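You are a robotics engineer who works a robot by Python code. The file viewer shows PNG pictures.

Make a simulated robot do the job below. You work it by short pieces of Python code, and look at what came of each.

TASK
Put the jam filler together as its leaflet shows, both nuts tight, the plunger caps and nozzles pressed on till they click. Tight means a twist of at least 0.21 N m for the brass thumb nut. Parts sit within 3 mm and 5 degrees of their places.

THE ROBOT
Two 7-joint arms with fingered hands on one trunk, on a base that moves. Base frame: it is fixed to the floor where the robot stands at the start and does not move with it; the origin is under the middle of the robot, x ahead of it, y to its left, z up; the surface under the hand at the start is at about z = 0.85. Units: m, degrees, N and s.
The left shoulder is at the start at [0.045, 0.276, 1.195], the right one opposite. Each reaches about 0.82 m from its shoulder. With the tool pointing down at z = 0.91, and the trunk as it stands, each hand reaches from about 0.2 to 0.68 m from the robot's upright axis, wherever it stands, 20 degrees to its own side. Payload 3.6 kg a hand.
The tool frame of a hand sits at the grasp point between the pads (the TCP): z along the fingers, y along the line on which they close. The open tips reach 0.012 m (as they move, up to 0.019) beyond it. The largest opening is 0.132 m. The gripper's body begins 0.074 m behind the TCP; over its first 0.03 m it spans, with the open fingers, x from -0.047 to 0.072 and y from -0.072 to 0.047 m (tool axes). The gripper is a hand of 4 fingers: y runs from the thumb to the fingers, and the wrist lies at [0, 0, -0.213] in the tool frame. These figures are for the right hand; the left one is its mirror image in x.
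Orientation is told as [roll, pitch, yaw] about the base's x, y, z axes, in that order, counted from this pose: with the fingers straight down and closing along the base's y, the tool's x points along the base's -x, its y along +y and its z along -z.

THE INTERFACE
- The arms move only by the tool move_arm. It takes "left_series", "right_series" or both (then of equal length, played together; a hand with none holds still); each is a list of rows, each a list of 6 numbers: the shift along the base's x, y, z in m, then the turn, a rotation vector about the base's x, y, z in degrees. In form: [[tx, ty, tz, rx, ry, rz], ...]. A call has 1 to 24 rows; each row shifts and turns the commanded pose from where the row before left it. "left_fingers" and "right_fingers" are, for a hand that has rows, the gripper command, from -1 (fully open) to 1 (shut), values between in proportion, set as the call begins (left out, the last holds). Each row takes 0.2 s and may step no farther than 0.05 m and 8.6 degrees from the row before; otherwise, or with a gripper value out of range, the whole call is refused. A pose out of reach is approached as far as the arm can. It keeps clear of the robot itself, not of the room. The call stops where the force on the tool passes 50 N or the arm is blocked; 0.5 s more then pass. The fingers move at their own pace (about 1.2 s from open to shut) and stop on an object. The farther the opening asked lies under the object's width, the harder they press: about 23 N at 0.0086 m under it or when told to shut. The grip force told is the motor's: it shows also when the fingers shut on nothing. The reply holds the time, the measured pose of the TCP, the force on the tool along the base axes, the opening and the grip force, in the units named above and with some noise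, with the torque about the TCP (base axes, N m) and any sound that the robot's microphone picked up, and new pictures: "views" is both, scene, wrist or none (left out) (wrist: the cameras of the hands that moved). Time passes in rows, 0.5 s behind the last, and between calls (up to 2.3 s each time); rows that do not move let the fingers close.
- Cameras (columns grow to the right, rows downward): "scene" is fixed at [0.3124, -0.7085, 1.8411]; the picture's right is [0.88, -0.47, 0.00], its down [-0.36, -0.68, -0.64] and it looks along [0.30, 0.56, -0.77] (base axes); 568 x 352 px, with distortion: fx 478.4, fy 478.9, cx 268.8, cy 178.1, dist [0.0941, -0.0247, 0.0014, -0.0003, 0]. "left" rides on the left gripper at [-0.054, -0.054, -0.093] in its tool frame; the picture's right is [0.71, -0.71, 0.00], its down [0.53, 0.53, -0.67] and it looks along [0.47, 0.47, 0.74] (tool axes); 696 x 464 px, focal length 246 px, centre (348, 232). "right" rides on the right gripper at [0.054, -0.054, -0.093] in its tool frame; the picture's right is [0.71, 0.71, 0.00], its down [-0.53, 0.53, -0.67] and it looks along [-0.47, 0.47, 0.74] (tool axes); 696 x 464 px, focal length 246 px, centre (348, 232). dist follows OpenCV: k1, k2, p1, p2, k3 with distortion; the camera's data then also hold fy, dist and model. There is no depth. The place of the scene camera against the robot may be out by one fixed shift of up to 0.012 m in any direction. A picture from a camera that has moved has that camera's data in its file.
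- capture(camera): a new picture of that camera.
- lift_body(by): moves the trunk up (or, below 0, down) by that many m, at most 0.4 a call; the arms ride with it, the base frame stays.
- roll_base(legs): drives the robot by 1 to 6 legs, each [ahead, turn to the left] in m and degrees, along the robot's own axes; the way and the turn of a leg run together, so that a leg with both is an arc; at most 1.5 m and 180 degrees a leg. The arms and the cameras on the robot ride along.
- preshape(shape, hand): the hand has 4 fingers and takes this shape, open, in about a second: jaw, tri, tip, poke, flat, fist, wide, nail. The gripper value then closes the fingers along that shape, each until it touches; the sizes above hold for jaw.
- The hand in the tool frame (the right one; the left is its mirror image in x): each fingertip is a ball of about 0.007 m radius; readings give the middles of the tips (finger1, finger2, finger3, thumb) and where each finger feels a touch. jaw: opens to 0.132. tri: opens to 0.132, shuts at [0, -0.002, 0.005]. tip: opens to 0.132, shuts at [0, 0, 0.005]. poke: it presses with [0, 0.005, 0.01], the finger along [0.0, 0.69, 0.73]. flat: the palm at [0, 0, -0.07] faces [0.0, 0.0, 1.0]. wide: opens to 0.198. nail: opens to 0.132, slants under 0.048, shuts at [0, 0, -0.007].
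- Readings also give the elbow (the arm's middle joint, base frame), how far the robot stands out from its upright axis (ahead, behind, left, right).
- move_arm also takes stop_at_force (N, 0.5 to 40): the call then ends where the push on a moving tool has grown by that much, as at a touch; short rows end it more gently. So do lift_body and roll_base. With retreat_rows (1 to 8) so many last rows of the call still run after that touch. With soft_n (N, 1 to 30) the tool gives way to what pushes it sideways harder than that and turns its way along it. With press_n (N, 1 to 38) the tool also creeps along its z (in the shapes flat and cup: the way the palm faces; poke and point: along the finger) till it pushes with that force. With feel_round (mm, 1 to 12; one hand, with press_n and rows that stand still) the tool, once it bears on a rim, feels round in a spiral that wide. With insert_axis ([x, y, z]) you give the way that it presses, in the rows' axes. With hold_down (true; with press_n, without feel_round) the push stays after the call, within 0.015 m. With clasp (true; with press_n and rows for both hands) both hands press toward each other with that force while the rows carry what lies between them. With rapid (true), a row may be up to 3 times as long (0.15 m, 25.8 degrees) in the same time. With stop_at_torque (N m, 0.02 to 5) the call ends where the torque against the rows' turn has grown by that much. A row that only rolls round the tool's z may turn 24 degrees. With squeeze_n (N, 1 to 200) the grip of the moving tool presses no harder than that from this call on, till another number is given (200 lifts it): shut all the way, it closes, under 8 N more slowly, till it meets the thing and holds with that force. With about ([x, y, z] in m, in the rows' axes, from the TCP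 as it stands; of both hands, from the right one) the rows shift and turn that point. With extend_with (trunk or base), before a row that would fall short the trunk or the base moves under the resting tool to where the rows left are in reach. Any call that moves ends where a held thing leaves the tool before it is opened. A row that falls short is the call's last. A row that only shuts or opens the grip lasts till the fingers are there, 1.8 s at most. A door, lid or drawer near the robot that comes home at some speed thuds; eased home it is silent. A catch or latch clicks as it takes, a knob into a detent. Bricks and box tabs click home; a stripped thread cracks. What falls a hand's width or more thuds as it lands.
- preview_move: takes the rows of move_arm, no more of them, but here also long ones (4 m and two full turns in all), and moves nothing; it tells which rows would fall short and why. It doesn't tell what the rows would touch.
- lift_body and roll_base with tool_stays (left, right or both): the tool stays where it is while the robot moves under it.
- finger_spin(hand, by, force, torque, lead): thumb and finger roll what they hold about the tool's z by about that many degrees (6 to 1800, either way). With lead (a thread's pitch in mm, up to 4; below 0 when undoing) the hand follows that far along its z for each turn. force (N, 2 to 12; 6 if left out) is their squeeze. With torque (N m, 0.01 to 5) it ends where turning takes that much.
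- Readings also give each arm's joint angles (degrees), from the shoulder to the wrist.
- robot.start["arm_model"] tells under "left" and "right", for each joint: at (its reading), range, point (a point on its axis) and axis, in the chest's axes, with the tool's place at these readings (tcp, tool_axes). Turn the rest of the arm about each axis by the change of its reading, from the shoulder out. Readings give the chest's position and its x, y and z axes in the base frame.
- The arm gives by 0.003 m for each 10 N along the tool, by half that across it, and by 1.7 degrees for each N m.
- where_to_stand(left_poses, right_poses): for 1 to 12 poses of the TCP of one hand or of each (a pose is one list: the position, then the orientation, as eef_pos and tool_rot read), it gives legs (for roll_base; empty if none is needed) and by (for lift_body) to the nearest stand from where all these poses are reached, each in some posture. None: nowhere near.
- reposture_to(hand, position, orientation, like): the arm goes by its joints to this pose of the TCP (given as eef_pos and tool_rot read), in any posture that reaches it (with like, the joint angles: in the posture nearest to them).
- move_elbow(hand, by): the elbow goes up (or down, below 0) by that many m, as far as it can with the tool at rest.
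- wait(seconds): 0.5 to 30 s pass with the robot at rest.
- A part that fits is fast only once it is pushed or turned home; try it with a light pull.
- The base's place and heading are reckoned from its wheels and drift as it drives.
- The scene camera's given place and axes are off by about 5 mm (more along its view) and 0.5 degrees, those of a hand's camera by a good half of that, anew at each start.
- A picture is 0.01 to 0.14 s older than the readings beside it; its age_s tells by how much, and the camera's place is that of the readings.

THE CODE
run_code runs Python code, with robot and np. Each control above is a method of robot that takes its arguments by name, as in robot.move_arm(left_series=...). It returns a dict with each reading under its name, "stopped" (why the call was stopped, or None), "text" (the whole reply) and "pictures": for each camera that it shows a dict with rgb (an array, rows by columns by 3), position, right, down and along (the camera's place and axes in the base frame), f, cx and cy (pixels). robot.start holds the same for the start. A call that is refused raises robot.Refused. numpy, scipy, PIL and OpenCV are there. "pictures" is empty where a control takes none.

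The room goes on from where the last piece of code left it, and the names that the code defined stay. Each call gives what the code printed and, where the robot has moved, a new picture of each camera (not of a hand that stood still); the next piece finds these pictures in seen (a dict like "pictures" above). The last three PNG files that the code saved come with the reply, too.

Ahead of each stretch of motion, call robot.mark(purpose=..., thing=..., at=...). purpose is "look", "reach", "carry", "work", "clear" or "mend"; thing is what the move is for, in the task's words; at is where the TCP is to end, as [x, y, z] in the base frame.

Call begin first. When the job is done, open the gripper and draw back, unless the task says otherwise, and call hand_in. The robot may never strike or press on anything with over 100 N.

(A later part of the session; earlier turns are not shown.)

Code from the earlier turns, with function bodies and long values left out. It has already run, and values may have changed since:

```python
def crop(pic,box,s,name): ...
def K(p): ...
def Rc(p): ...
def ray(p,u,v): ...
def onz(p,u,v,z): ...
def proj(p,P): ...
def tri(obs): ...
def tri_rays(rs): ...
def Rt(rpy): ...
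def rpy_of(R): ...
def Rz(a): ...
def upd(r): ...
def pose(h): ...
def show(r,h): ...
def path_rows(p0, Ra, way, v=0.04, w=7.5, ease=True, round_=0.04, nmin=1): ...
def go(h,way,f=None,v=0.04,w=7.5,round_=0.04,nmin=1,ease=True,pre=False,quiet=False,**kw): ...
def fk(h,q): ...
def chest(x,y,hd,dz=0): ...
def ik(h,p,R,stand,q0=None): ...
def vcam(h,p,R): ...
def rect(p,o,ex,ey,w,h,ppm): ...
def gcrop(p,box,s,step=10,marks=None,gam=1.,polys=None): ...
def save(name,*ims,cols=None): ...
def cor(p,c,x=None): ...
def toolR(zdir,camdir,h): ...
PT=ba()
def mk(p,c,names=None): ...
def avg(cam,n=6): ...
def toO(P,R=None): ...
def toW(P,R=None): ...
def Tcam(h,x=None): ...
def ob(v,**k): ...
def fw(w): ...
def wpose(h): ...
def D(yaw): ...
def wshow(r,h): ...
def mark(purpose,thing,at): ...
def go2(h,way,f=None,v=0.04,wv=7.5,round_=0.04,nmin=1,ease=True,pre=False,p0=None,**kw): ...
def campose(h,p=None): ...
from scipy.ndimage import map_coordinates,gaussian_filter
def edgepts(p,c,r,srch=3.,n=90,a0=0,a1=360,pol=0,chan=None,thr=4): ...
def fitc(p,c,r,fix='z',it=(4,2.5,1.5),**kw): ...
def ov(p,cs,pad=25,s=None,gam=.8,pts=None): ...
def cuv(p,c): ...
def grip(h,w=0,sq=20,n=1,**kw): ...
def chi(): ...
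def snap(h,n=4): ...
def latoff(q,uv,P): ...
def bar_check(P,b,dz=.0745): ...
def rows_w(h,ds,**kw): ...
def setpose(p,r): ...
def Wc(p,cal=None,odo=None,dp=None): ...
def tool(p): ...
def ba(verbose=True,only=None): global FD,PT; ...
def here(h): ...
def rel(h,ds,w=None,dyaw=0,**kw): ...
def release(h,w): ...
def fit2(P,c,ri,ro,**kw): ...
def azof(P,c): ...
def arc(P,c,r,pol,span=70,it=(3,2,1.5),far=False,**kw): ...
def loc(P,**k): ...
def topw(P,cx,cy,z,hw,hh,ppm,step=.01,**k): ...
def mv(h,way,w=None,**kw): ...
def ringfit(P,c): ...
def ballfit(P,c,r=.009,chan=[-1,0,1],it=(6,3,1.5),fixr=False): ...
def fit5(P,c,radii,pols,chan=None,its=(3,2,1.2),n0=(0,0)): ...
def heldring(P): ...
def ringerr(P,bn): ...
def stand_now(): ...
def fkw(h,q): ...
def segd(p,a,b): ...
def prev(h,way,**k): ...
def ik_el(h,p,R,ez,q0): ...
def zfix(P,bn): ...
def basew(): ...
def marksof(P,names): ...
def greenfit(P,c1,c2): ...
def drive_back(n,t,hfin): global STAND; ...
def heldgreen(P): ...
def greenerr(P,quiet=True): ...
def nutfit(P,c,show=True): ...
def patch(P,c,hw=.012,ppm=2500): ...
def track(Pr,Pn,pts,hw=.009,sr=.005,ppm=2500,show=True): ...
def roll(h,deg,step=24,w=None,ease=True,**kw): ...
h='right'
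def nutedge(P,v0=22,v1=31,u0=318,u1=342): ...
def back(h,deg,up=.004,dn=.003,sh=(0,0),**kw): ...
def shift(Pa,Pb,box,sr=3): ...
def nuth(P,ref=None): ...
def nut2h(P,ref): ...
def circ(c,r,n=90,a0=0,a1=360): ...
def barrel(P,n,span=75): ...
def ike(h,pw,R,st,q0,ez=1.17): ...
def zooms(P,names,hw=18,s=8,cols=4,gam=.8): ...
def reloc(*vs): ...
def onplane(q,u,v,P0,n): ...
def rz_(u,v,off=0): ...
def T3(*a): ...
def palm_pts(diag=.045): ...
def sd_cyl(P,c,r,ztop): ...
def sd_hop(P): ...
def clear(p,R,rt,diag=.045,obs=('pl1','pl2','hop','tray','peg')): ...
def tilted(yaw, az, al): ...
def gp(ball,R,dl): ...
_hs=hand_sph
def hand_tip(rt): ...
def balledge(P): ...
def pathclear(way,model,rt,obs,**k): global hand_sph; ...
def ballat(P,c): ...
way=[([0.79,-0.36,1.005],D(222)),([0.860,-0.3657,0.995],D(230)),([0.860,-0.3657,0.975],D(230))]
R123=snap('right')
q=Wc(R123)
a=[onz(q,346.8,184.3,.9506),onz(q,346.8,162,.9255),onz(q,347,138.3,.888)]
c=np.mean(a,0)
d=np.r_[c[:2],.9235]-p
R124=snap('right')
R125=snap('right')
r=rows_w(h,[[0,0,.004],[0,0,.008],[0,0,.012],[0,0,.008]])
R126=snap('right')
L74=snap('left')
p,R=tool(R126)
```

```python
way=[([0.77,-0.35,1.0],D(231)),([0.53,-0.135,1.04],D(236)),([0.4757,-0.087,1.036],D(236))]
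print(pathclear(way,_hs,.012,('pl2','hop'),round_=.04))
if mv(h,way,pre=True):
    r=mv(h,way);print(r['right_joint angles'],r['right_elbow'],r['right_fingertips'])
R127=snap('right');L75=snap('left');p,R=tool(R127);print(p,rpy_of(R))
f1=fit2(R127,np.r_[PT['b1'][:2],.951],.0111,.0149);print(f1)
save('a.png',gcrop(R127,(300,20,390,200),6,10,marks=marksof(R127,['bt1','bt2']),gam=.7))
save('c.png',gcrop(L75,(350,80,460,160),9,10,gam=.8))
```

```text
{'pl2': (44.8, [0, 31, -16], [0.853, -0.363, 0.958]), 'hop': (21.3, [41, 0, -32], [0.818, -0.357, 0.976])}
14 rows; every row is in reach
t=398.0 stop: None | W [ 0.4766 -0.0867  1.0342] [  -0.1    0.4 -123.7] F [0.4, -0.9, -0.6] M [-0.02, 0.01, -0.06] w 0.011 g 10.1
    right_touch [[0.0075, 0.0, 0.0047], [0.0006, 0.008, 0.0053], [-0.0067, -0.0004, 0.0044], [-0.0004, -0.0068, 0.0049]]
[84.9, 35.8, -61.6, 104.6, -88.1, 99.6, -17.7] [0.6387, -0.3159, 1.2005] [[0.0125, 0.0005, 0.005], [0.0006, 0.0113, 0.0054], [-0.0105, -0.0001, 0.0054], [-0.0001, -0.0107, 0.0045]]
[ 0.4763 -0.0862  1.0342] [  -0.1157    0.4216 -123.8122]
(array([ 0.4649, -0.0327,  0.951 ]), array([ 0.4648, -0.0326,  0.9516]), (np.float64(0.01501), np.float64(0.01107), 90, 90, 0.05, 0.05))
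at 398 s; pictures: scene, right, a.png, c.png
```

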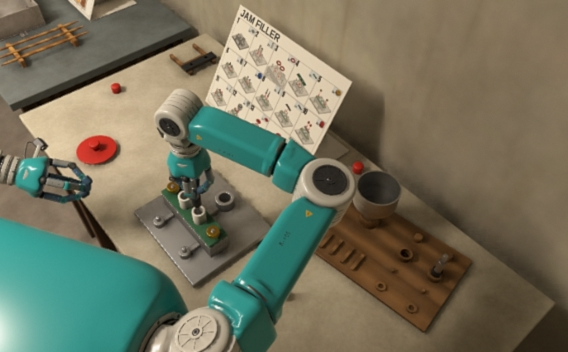

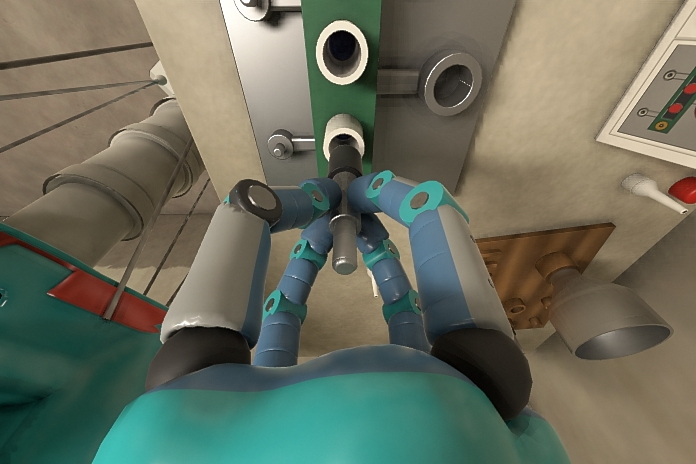

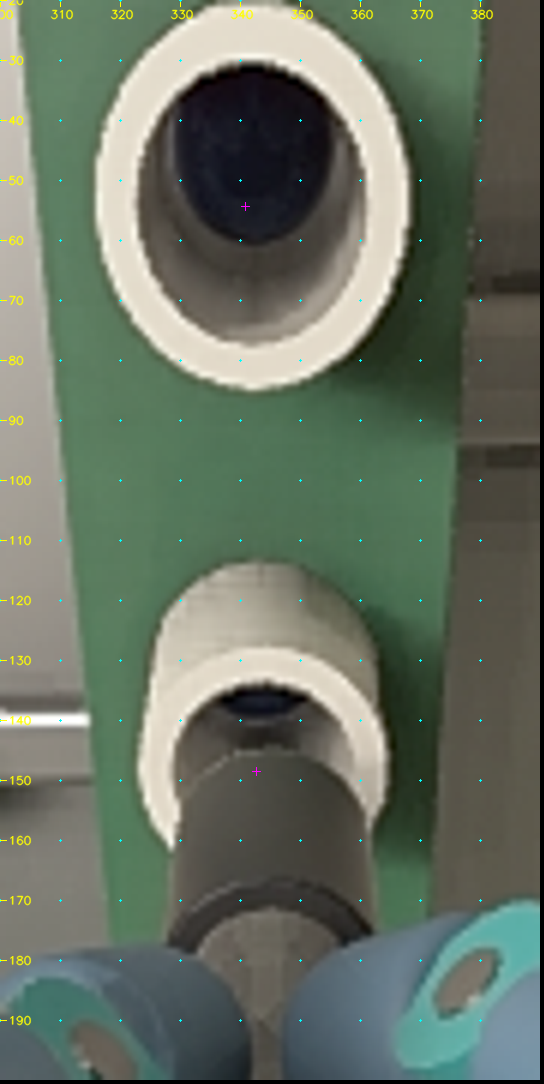

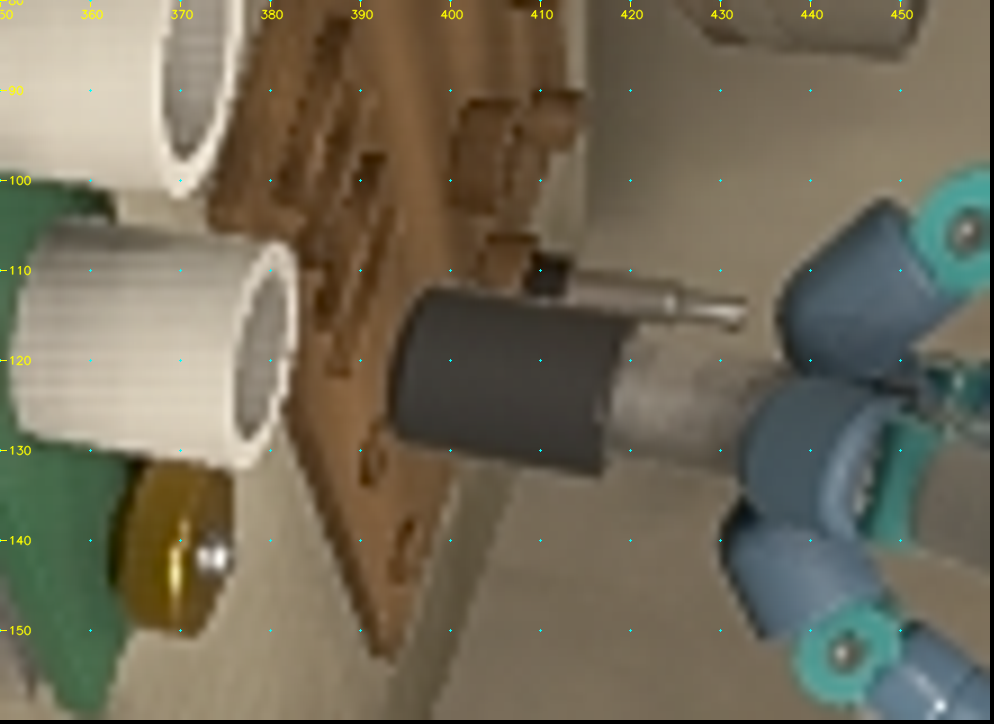

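```python
def axis_L(P,u0,u1,vlo,vhi,vmid):
    # silhouette edges (top/bottom in v) of a body over columns u0..u1 in a left picture
    a=gaussian_filter(P['rgb'].astype(float),(.5,.5,0));out=[]
    for u in range(u0,u1):
        g=np.linalg.norm(np.gradient(a[:,u],axis=0),axis=1);e=[]
        for lo,hi in((vlo-3,vlo+4),(vhi-3,vhi+4)):
            i=lo+np.argmax(g[lo:hi]);e.append(i+.5*(g[i-1]-g[i+1])/(g[i-1]-2*g[i]+g[i+1])+.5)
        out.append([u+.5,*e])
    return np.array(out)
def latL(P,u0,u1,vlo,vhi):
    E=axis_L(P,u0,u1,vlo,vhi,0);q=Wc(P);az=[]
    for u,a,b in E:
        az.append([np.degrees(np.arctan2(*ray(q,u,v)[1][1::-1])) for v in(a,b)])
    az=np.array(az);return np.median(az.mean(1)),np.median(abs(az[:,0]-az[:,1]))
print(latL(L75,365,375,106,131),latL(L75,400,406,113,130))
o=Wc(L75)['position'];print(np.linalg.norm(o[:2]-PT['b2'][:2]),np.degrees(np.arctan2(*(PT['b2']-o)[1::-1])))
b2=barrel(R127,'b2',span=100);print(b2)
c0=p+R[:,2]*.0617
pb=arc(R127,c0,.0104,1,span=75,it=(2,1.5));print(c0,pb)
pt=arc(R127,p+R[:,2]*.0336,.0106,1,span=60,it=(2,1.5));print(pt)
save('a.png',gcrop(R127,(315,120,375,185),15,10,gam=.7,polys=[proj(Wc(R127),circ(pb[0],.0104)),proj(Wc(R127),circ(b2,.0111))]))
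```

```text
(np.float64(-44.15653787539364), np.float64(5.0704464166431364)) (np.float64(-43.81382483829135), np.float64(3.3914626020653778))
0.3363435609483472 -44.18137895941946
(array([ 0.476 , -0.0872,  0.951 ]), 0.0149, 86, 0.08) (array([ 0.476 , -0.0875,  0.951 ]), 0.0111, 87, 0.07)
[ 0.476  -0.0873  0.951 ]
[ 0.4764 -0.0857  0.9725] (array([ 0.4771, -0.086 ,  0.9725]), 0.0104, 68, 0.09)
(array([ 0.4776, -0.0865,  1.0006]), 0.0106, 70, 0.15)
at 398 s; pictures: a.png
```

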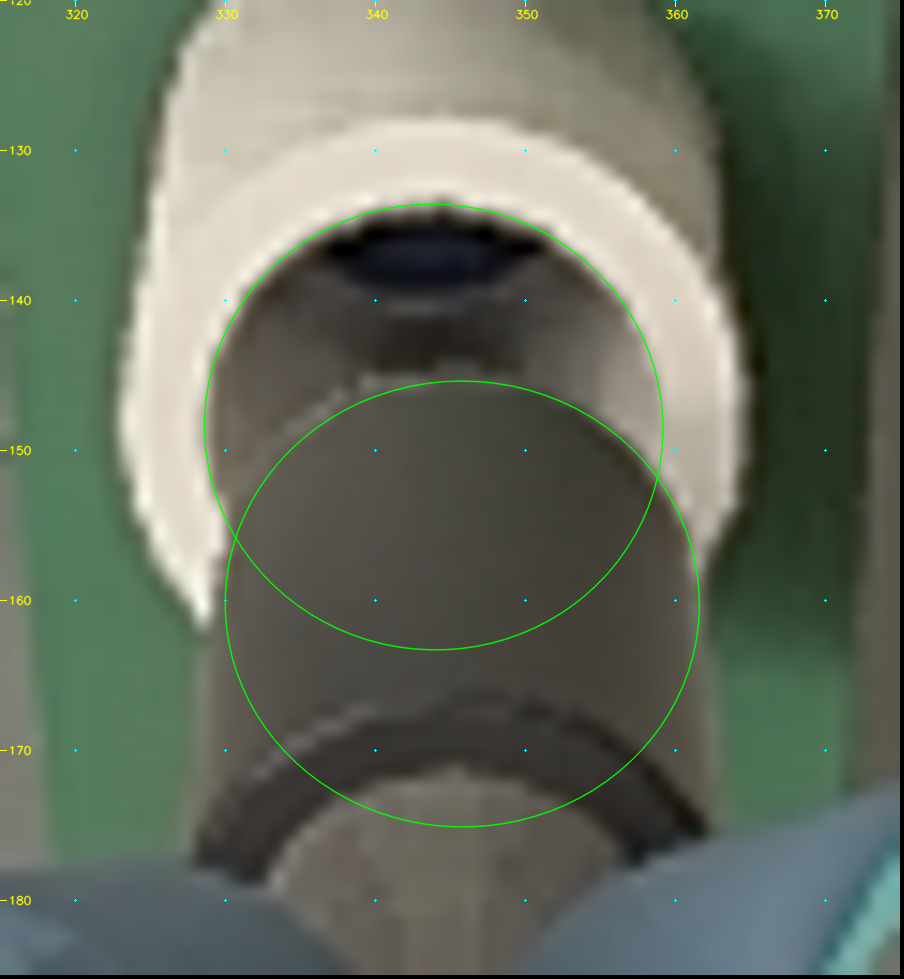

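```python
PB=R.T@(np.array([0.4769,-0.0859,0.9725])-p);print(PB)
d=np.array([-.0008,-.0012,-.018])
r=rows_w(h,[d*[.5,.5,.25],d*[.5,.5,.4],d*[0,0,.25],d*[0,0,.1]])
def pl_check(bn,Lbox):
    P=snap('right');L=snap('left');p,R=tool(P)
    if bn=='b2':
        f1=fit2(P,np.r_[PT['b1'][:2],.951],.0111,.0149);print(f1);tg=f1[0]+np.array([.0111,-.0546,0])
    else: tg=np.r_[PT['b1'][:2],.951]
    a=arc(P,tg,.0149,-1,span=100,it=(3,2,1.5));print('outer',a)
    print('tool',p,'off',(tg-(p+R@PB))*1000,(a[0]-(p+R@PB))*1000)
    A=latL(L,*Lbox[0]);B=latL(L,*Lbox[1]);print(A,B,'left cam: move along 46deg by',np.radians(A[0]-B[0])*np.linalg.norm((PT[bn]-Wc(L)['position'])[:2])*1000)
    return P,L,tg
R128,L76,tg=pl_check('b2',[(365,374,106,131),(386,394,111,128)])
save('a.png',gcrop(R128,(310,125,380,190),13,10,gam=.7,polys=[proj(Wc(R128),circ(tg,.0111)),proj(Wc(R128),circ(tg,.0149))]))
save('c.png',gcrop(L76,(350,90,420,150),14,10,gam=.8))
```

```text
[0.0001 0.0005 0.0617]
t=399.1 stop: None | W [ 0.4746 -0.089   1.0182] [  -0.2    0.4 -123.7] F [0.6, 0.9, -1.7] M [-0.02, -0.02, 0.0] w 0.011 g 10.5
    right_touch [[0.008, -0.0004, 0.0057], [-0.0008, 0.0079, 0.0051], [-0.0069, -0.0002, 0.0055], [0.0002, -0.0072, 0.0052]]
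(array([ 0.4654, -0.0319,  0.951 ]), array([ 0.4654, -0.0319,  0.9511]), (np.float64(0.01494), np.float64(0.01107), 90, 90, 0.04, 0.04))
outer (array([ 0.4765, -0.0864,  0.951 ]), 0.0149, 70, 0.07)
tool [ 0.4746 -0.0883  1.0184] off [ 1.2419  1.4033 -5.6576] [ 1.2812  1.5132 -5.6576]
(np.float64(-44.196599267476046), np.float64(5.077403559088012)) (np.float64(-44.42126982423469), np.float64(3.456513881864538)) left cam: move along 46deg by 1.3178943924784206
at 399 s; pictures: scene, right, a.png, c.png
```

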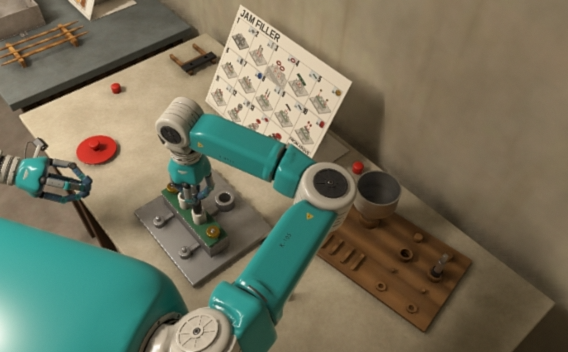

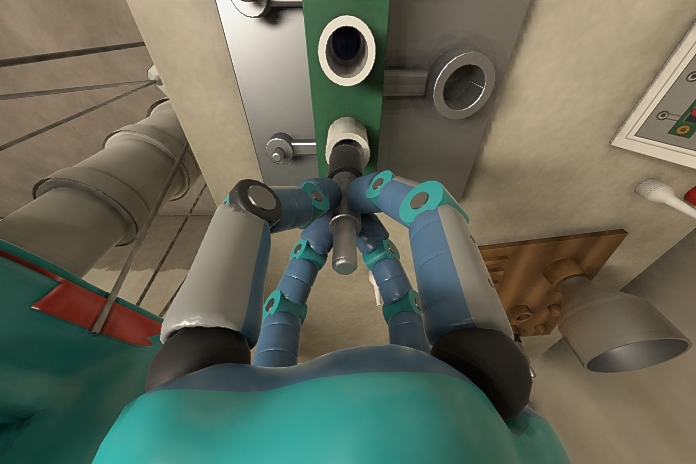

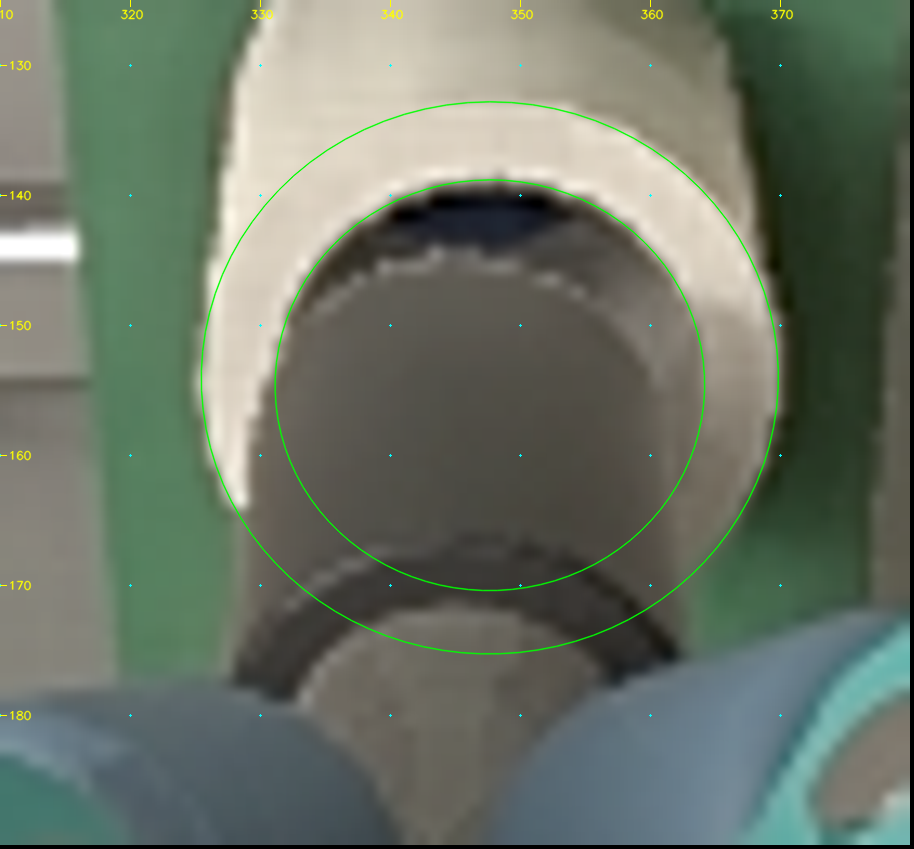

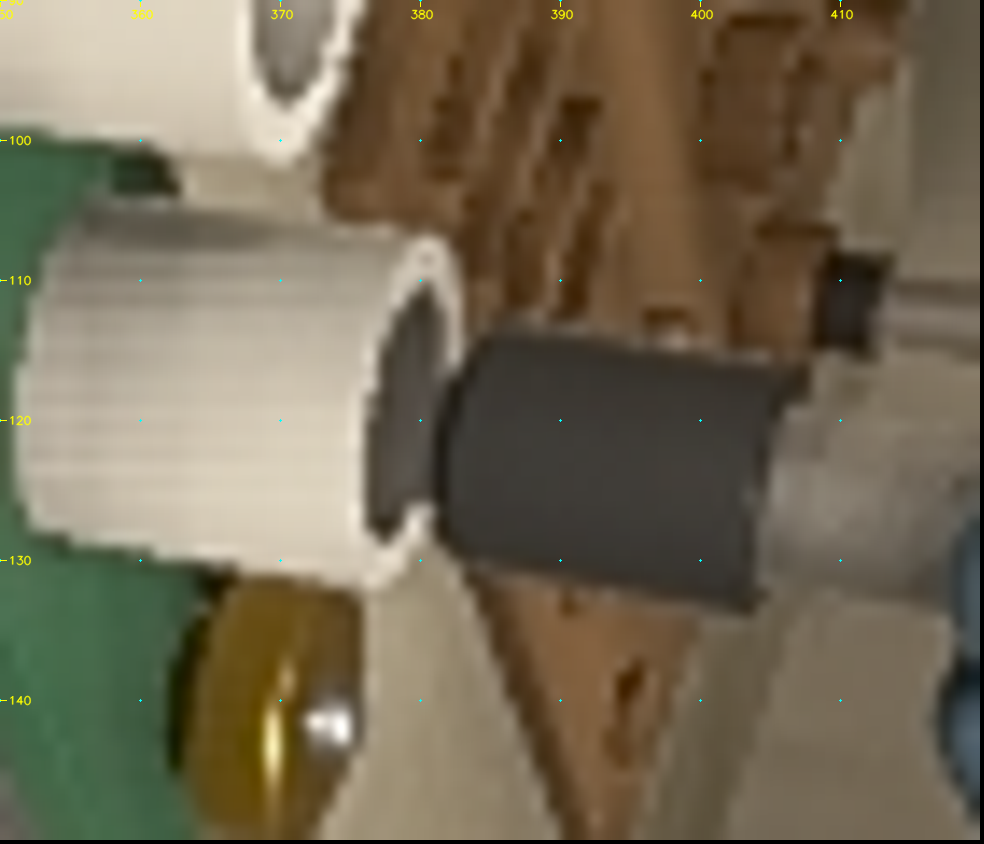

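```python
r=rows_w(h,[[.001,.0009,-.002],[0,0,-.0015]])
R129,L77,tg=pl_check('b2',[(365,374,106,131),(385,392,111,128)])
save('a.png',gcrop(R129,(310,125,380,190),13,10,gam=.7,polys=[proj(Wc(R129),circ(tg,.0111)),proj(Wc(R129),circ(tg,.0149))]))
```

```text
t=399.8 stop: None | W [ 0.4768 -0.0873  1.0149] [  -0.2    0.4 -123.7] F [0.6, -0.4, -1.1] M [-0.01, 0.02, -0.04] w 0.011 g 9.6
    right_touch [[0.0079, -0.0005, 0.0048], [0.0006, 0.0084, 0.0051], [-0.0067, 0.0002, 0.005], [0.0003, -0.0069, 0.0049]]
(array([ 0.4653, -0.0315,  0.951 ]), array([ 0.4653, -0.0316,  0.9506]), (np.float64(0.01489), np.float64(0.01103), 90, 90, 0.04, 0.05))
outer (array([ 0.4763, -0.0858,  0.951 ]), 0.0149, 73, 0.06)
tool [ 0.476  -0.0875  1.0141] off [-0.1936  1.0154 -1.3684] [-0.2454  1.3212 -1.3684]
(np.float64(-44.150829089866896), np.float64(5.057403019865802)) (np.float64(-44.150852636211056), np.float64(3.365900508365243)) left cam: move along 46deg by 0.0001381812473247672
at 400 s; pictures: scene, right, a.png
```

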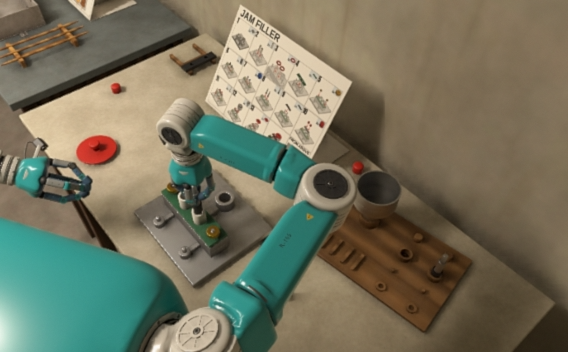

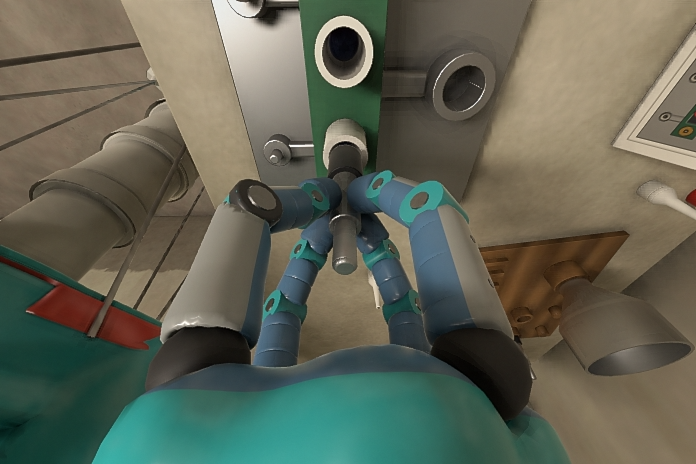

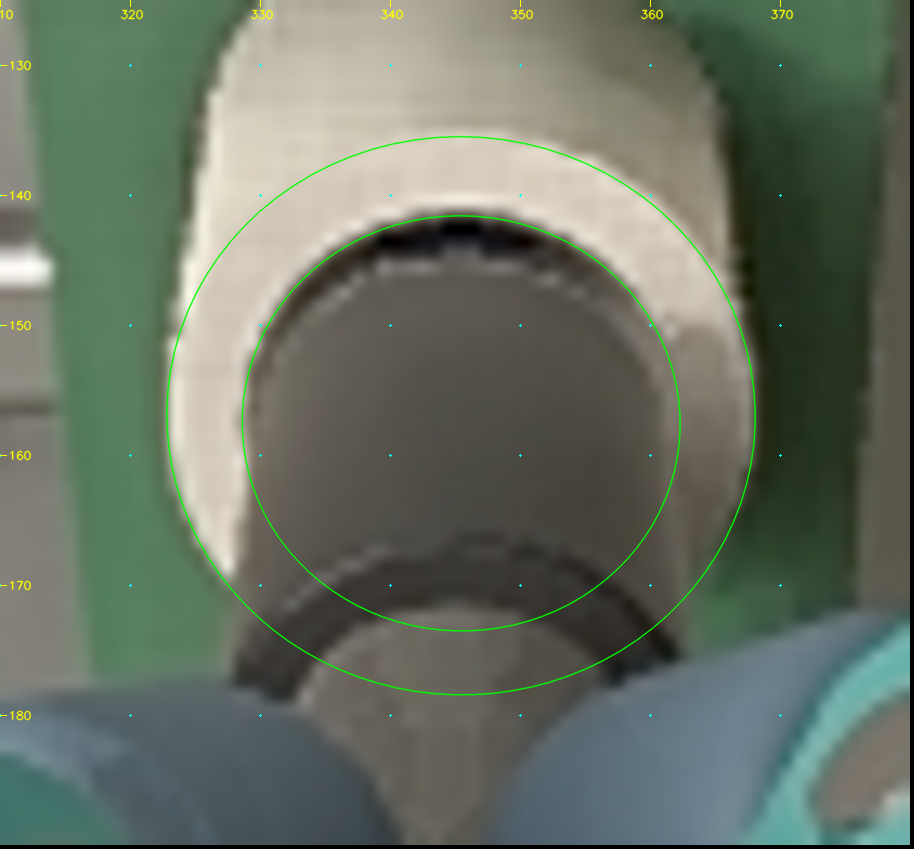

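```python
r=rows_w(h,[[-.0001,.0004,-.0015],[0,0,-.002],[0,0,-.003]]+[[0,0,-.005]]*8,stop_at_force=4)
R130=snap('right');L78=snap('left');p,R=tool(R130);print(p)
save('a.png',gcrop(R130,(300,125,390,290),6,10,gam=.7))
save('c.png',gcrop(L78,(350,80,460,160),9,10,gam=.8))
```

```text
t=402.7 stop: stopped in row 11 (right hand): the force on the tool changed by as much as was asked; the commanded pose now lies on the row's line, as far along as the tool got | W [ 0.4752 -0.0897  0.9754] [  -0.2    0.4 -123.7] F [0.4, 0.8, -0.6] M [0.02, -0.02, 0.01] w 0.011 g 9.9
   > stopped in row 11 (right hand): the force on the tool changed by as much as was asked; the commanded pose now lies on the row's line, as far along as the tool got
    right_touch [[0.0079, 0.0002, 0.0056], [-0.0004, 0.0068, 0.0053], [-0.0074, -0.0002, 0.0053], [0.0006, -0.0072, 0.0052]]
[ 0.4756 -0.0891  0.9756]
at 403 s; pictures: scene, right, a.png, c.png
```

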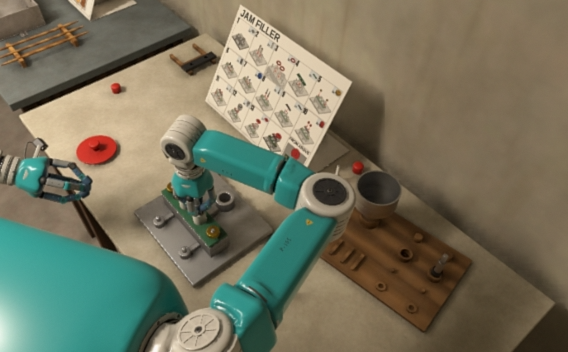

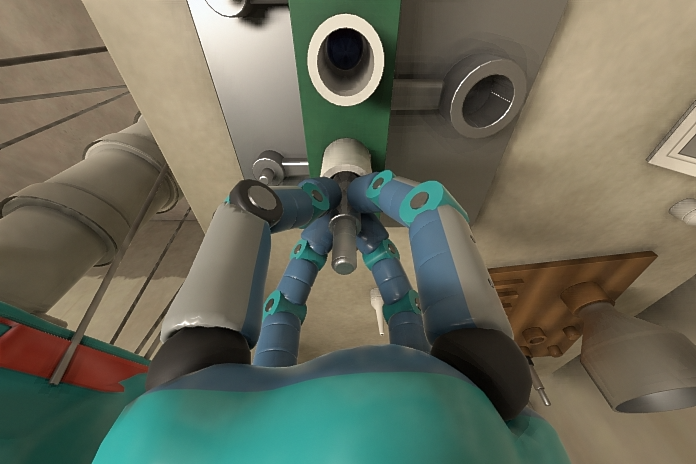

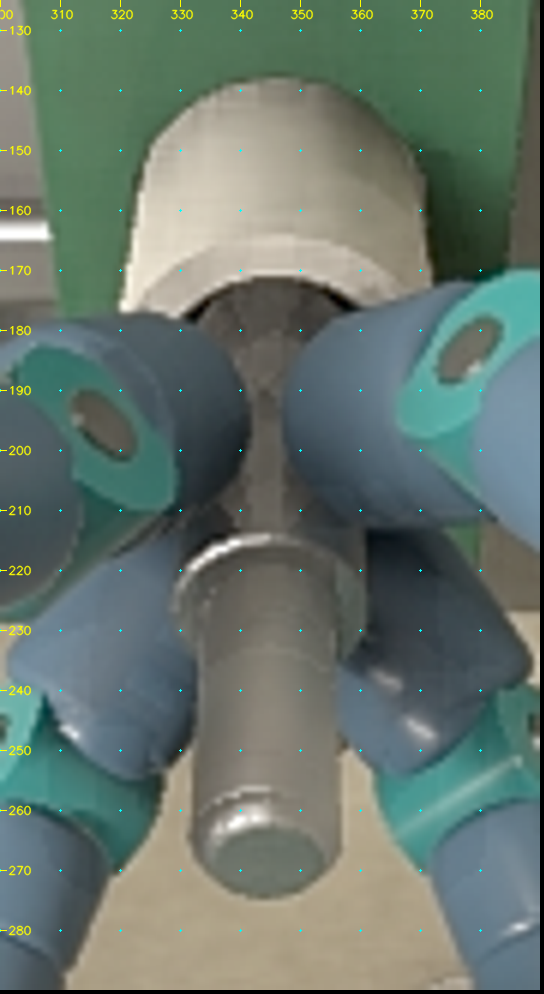

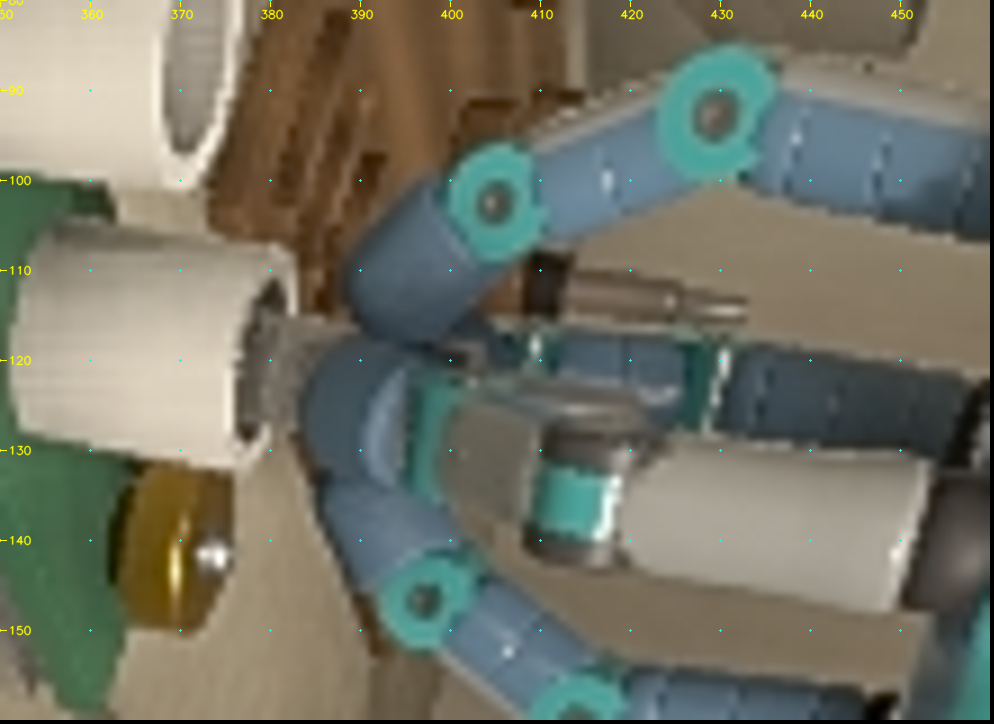

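```python
mark('clear','first plunger',[0.4757,-0.088,1.03])
r=release(h,0.028)
mark('reach','second plunger',[0.8857,-0.4351,0.923])
p,R=toW(*here(h))
way=[([p[0],p[1],1.045],D(236)),([0.80,-0.39,1.01],D(236)),([0.8857,-0.4351,0.995],D(236)),([0.8857,-0.4351,0.975],D(236))]
print(pathclear(way,_hs,.021,('pl2','hop'),round_=.02))
if mv(h,way,pre=True,round_=.02):
    r=mv(h,way,round_=0.02);print(r['right_joint angles'],r['right_elbow'],r['right_fingertips'])
R131=snap('right');L79=snap('left');p,R=tool(R131);print(p)
save('a.png',gcrop(R131,(290,90,400,260),6,10,marks=marksof(R131,['pl2']),gam=.7))
save('c.png',gcrop(L79,(350,80,460,160),9,10,gam=.8))
```

```text
t=403.8 stop: None | W [ 0.4762 -0.0891  0.974 ] [  -0.2    0.4 -123.7] F [0.3, 0.3, -0.4] M [0.05, -0.01, -0.04] w 0.0281 g 0.1
{'pl2': (17.6, [21, 0, 5], [0.886, -0.435, 0.975]), 'hop': (51.8, [35, 0, -7], [0.763, -0.356, 1.014])}
17 rows; every row is in reach
t=407.8 stop: None | W [ 0.8837 -0.4352  0.9747] [   0.3   -0.1 -123.9] F [-0.5, 0.7, -0.2] M [-0.01, -0.02, 0.02] w 0.0284 g 0.0
[57.3, 83.3, -57.3, 67.7, -85.6, 86.8, -105.7] [0.6645, -0.5863, 1.2016] [[0.0199, -0.0001, 0.0053], [0.0002, 0.0211, 0.0057], [-0.0202, -0.0002, 0.0047], [0.001, -0.021, 0.005]]
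[ 0.8837 -0.4355  0.9743]
at 408 s; pictures: scene, right, a.png, c.png
```

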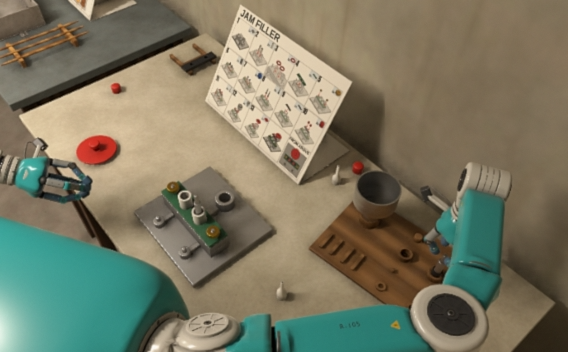

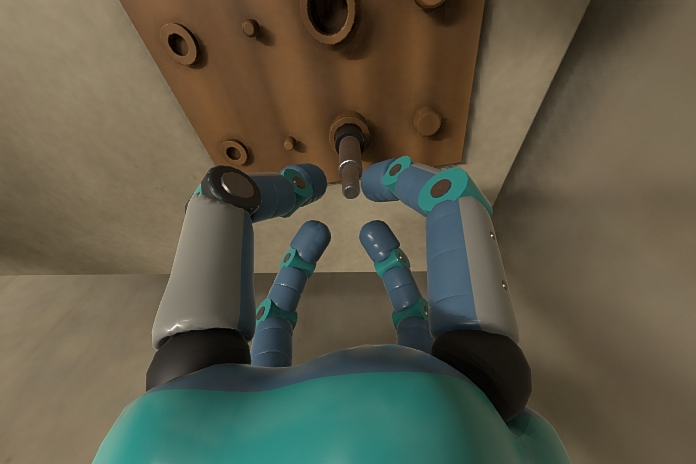

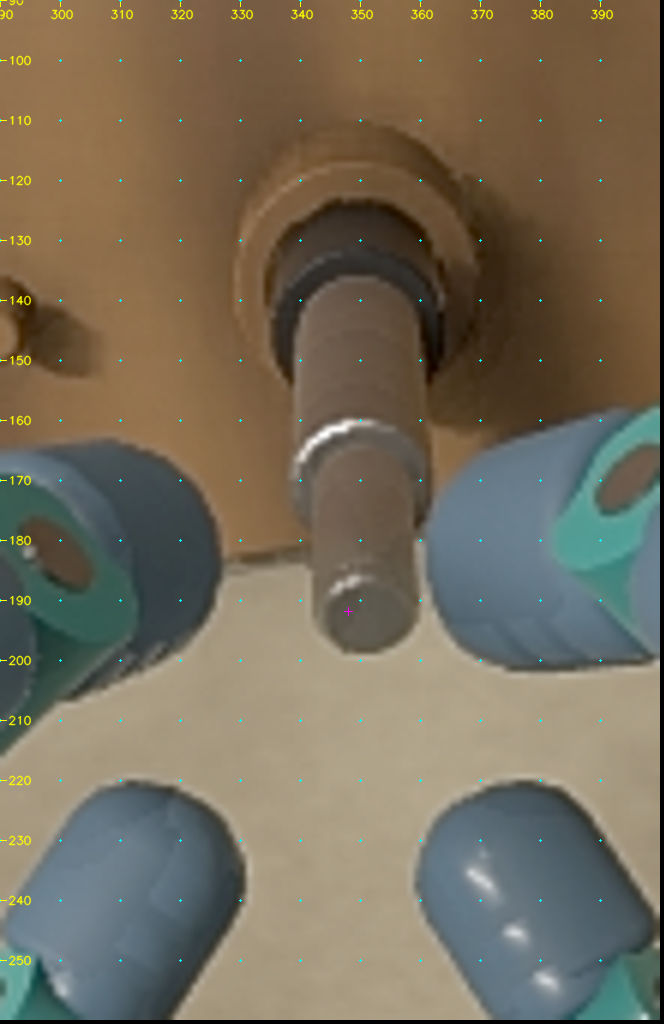

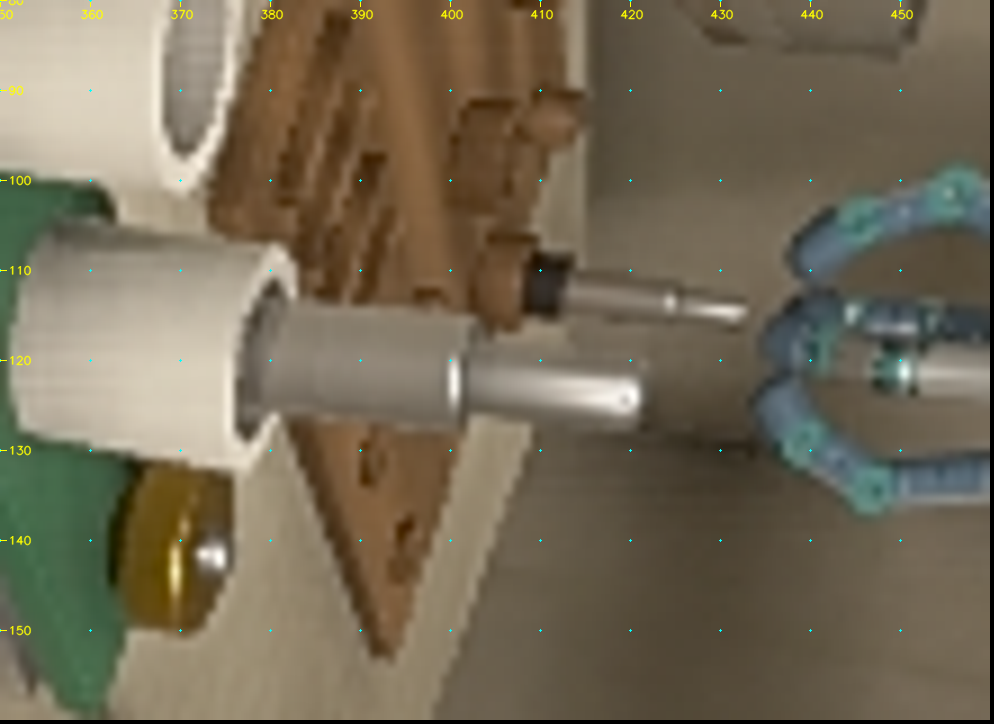

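```python
q=Wc(R131)
a=[onz(q,350.7,193,.9506),onz(q,350,170,.9255),onz(q,349.6,144.8,.888)];print(a)
c=np.mean(a,0);d=np.r_[c[:2],.9235]-p;d[:2]*=.8;print(d)
r=rows_w(h,[d*[.5,.5,.15],d*[.5,.5,.35],d*[0,0,.3],d*[0,0,.15],d*[0,0,.05]]);print(r['right_joint angles'])
R132=snap('right');p,R=tool(R132);print(p)
save('a.png',gcrop(R132,(290,130,400,300),6,10,marks=proj(Wc(R132),[p+R[:,2]*(p[2]-z) for z in(.9506,.9255,.888)]),gam=.7))
```

```text
[array([ 0.8873, -0.4356,  0.9506]), array([ 0.8872, -0.4353,  0.9255]), array([ 0.8873, -0.435 ,  0.888 ])]
[ 0.0028  0.0002 -0.0508]
t=409.3 stop: None | W [ 0.8866 -0.4345  0.9229] [   0.3   -0.1 -123.9] F [0.1, 1.1, -0.1] M [-0.03, 0.01, 0.02] w 0.0284 g 0.1
[53.2, 79.9, -58.4, 65.3, -86.7, 81.2, -106.5]
[ 0.8863 -0.4343  0.9234]
at 409 s; pictures: scene, right, a.png
```

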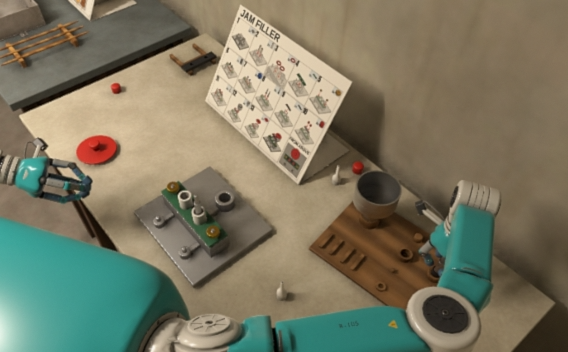

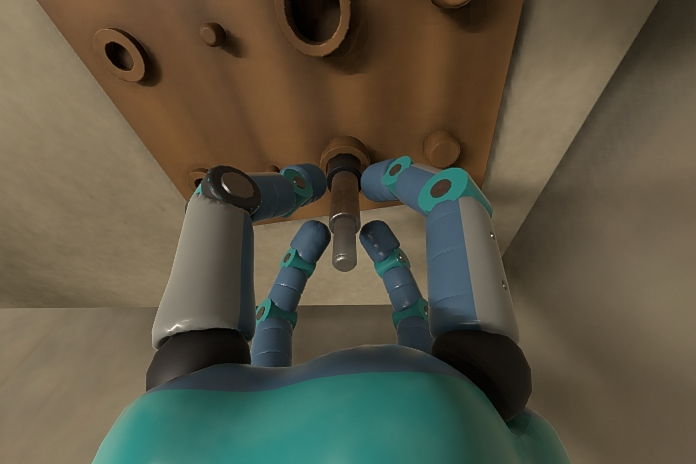

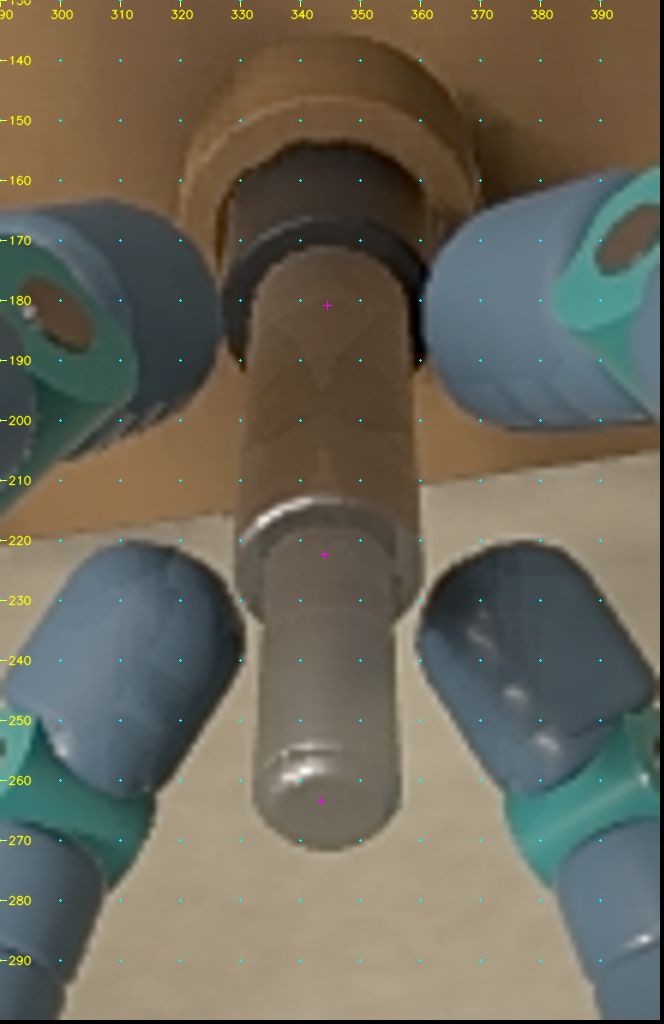

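```python
r=grip(h,0,10);print(r['right_fingertips'])
mark('carry','second plunger into the left barrel',[0.4647,-0.0326,0.977])
r=rows_w(h,[[0,0,.004],[0,0,.008],[0,0,.012],[0,0,.012]]);print(r['right_fingertips'])
way=[([0.77,-0.365,1.005],D(236)),([0.555,-0.045,1.04],D(236)),([0.4647,-0.0324,1.037],D(236))]
print(pathclear(way,_hs,.012,('hop',),round_=.04))
if r['right_grip_force']>5 and mv(h,way,pre=True):
    r=mv(h,way);print(r['right_joint angles'],r['right_elbow'],r['right_fingertips'])
R133=snap('right');L80=snap('left');p,R=tool(R133);print(p,rpy_of(R))
save('a.png',gcrop(R133,(300,110,390,290),6,10,marks=np.vstack([marksof(R133,['bt1']),proj(Wc(R133),[p+R[:,2]*z for z in(-.0275,-.0022,.0352,.0633)])]),gam=.7))
save('c.png',gcrop(L80,(350,50,460,140),9,10,gam=.8))
```

```text
t=410.8 stop: None | W [ 0.8866 -0.4343  0.9227] [   0.3   -0.1 -123.9] F [-0.1, -0.3, -0.2] M [0.01, 0.02, -0.04] w 0.0118 g 7.2
    right_touch [[0.0073, -0.0002, 0.005], [-0.0013, 0.0084, 0.0052], [-0.0084, 0.001, 0.0053], [-0.0008, -0.0062, 0.0048]]
[[0.0109, 0.0006, 0.0057], [-0.0002, 0.0121, 0.0042], [-0.0118, -0.0003, 0.005], [-0.0002, -0.0119, 0.0041]]
t=412.1 stop: None | W [ 0.8876 -0.4351  0.9602] [   0.3   -0.1 -123.9] F [-0.1, 0.6, -0.4] M [0.0, -0.01, -0.01] w 0.0114 g 10.7
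    right_touch [[0.0074, 0.0012, 0.0053], [-0.0015, 0.0085, 0.0045], [-0.0077, 0.001, 0.0046], [-0.0006, -0.0069, 0.0035]]
[[0.0109, 0.0006, 0.0057], [-0.0002, 0.0121, 0.0042], [-0.0118, -0.0003, 0.005], [-0.0002, -0.0119, 0.0041]]
{'hop': (51.5, [36, 0, -24], [0.769, -0.358, 1.004])}
17 rows; every row is in reach
t=416.0 stop: None | W [ 0.4645 -0.0309  1.0362] [  -0.2   -0.1 -123.8] F [-0.5, 0.0, -0.5] M [0.0, 0.01, 0.02] w 0.0115 g 9.5
    right_touch [[0.0069, 0.0011, 0.0052], [-0.0009, 0.0075, 0.0051], [-0.0085, 0.0011, 0.0053], [-0.0011, -0.0062, 0.0044]]
[89.3, 27.2, -63.7, 90.6, -88.6, 99.0, -22.1] [0.6105, -0.2726, 1.2037] [[0.0109, 0.0006, 0.0057], [-0.0002, 0.0121, 0.0042], [-0.0118, -0.0003, 0.005], [-0.0002, -0.0119, 0.0041]]
[ 0.4655 -0.0307  1.0364] [  -0.1442   -0.1031 -123.8906]
at 416 s; pictures: scene, right, a.png, c.png
```

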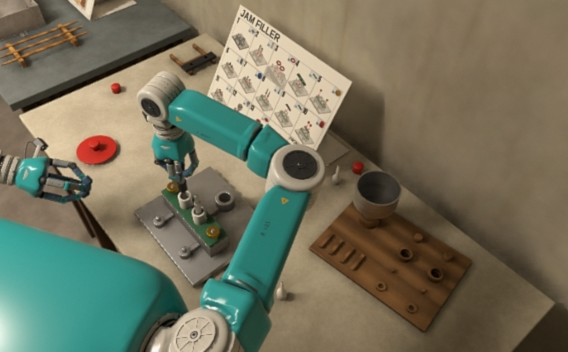

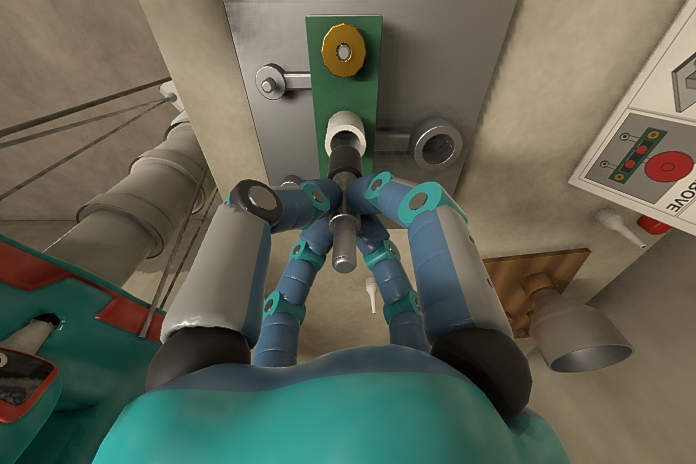

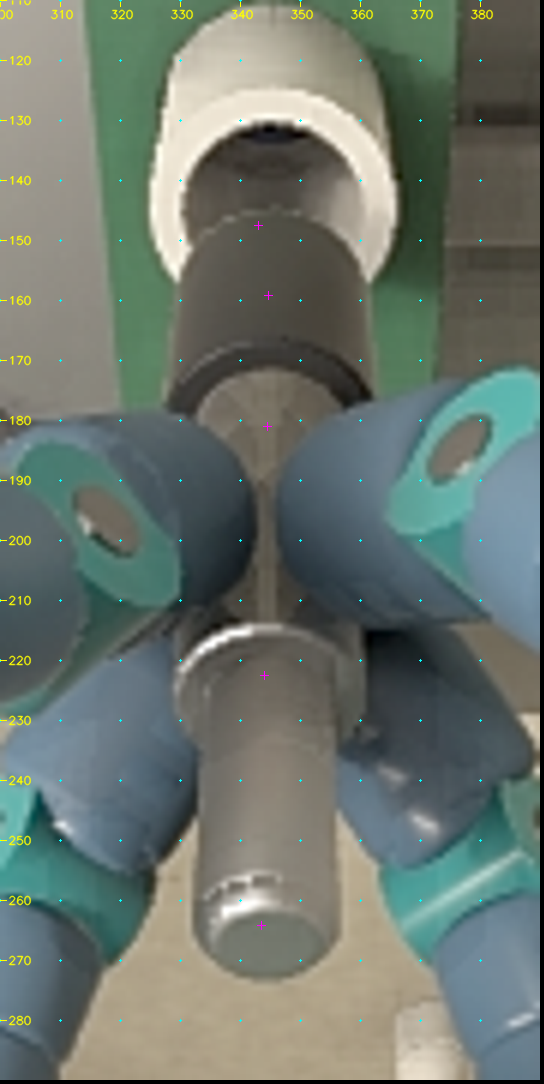

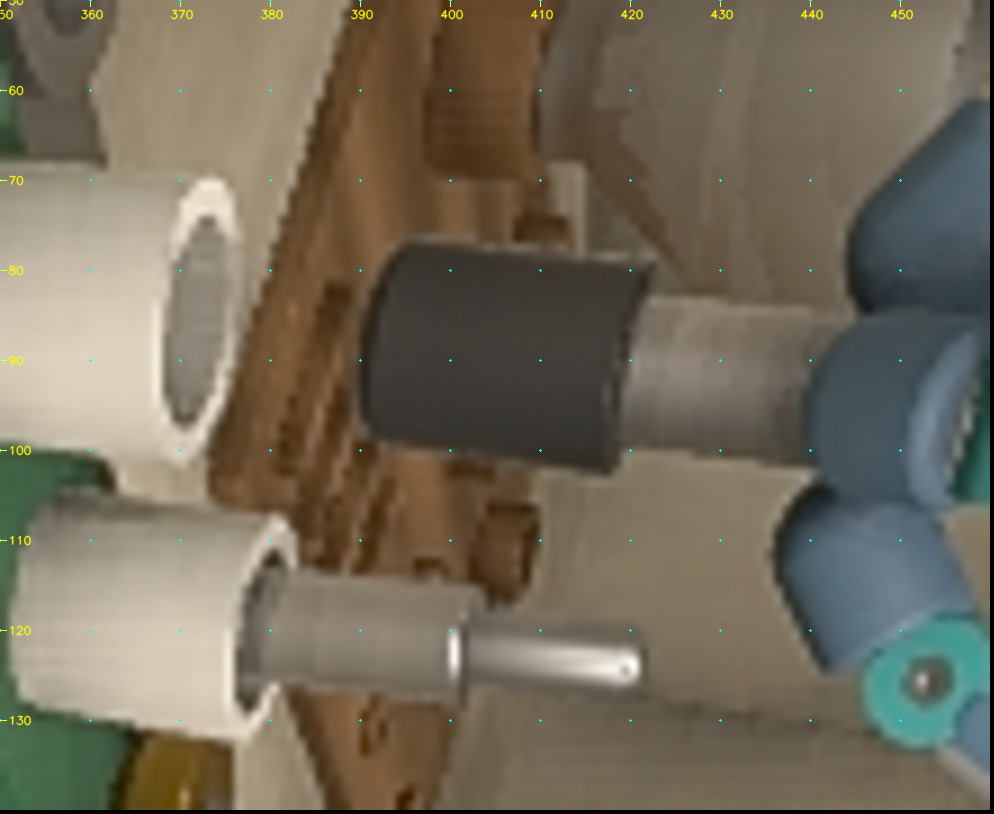

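```python
def chk1(P,L,Lbox):
    p,R=tool(P);c=np.r_[.4657,-.031,.951]
    a=arc(P,c,.0149,-1,span=100,it=(4,2.5,1.5));b=arc(P,a[0],.0111,-1 if False else 1,span=80,it=(2,1.5));print(a,b)
    tg=a[0];e=(tg-(p+R@PB2))*1000
    A=latL(L,*Lbox[0]);B=latL(L,*Lbox[1]);l=np.radians(A[0]-B[0])*np.linalg.norm((PT['b1']-Wc(L)['position'])[:2])*1000
    print('tool',p,'off',e,A,B,'left cam: move along 53deg by',round(l,2),'right says',round(e[0]*.6+e[1]*.8,2));return e,l,tg
PB2=np.array([0.0001,0.0007,0.0628])
e,l,tg=chk1(R133,L80,[(355,366,68,100),(397,404,76,99)])
print(arc(R133,p+R@PB2,.0104,1,span=75,it=(2,1.5)),p+R@PB2)
```

```text
(array([ 0.4657, -0.0307,  0.951 ]), 0.0149, 84, 0.07) (array([ 0.4657, -0.0309,  0.951 ]), 0.0111, 90, 0.07)
tool [ 0.4655 -0.0307  1.0364] off [ -0.3157   0.3166 -22.6069] (np.float64(-37.97682739856042), np.float64(5.881057395889584)) (np.float64(-38.023998367277706), np.float64(3.9589875447481404)) left cam: move along 53deg by 0.24 right says 0.06
(array([ 0.4661, -0.0315,  0.9736]), 0.0104, 74, 0.15) [ 0.466  -0.031   0.9736]
at 416 s; pictures: none, as the robot has not moved
```

```python
d=np.array([0,.0003,-.0195])
r=rows_w(h,[d*[.5,.5,.25],d*[.5,.5,.4],d*[0,0,.25],d*[0,0,.1]])
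R134=snap('right');L81=snap('left')
e,l,tg=chk1(R134,L81,[(355,366,68,100),(381,390,75,98)])
save('a.png',gcrop(R134,(310,125,380,190),13,10,gam=.7,polys=[proj(Wc(R134),circ(tg,.0111)),proj(Wc(R134),circ(tg,.0149))]))
save('c.png',gcrop(L81,(350,55,420,115),14,10,gam=.8))
```

```text
t=417.3 stop: None | W [ 0.4646 -0.0303  1.0185] [  -0.2   -0.2 -123.8] F [0.6, 0.3, -1.1] M [0.01, 0.0, 0.01] w 0.0115 g 10.1
    right_touch [[0.0072, 0.001, 0.0047], [0.0002, 0.0084, 0.005], [-0.0079, 0.0014, 0.0049], [-0.001, -0.0068, 0.0045]]
(array([ 0.4653, -0.0317,  0.951 ]), 0.0149, 66, 0.08) (array([ 0.4653, -0.0318,  0.951 ]), 0.0111, 89, 0.07)
tool [ 0.4645 -0.0299  1.0178] off [ 0.4444 -1.4125 -3.9908] (np.float64(-37.93049158958293), np.float64(5.861663540865521)) (np.float64(-37.72688323029377), np.float64(3.9149282178002522)) left cam: move along 53deg by -1.04 right says -0.86
at 417 s; pictures: scene, right, a.png, c.png
```

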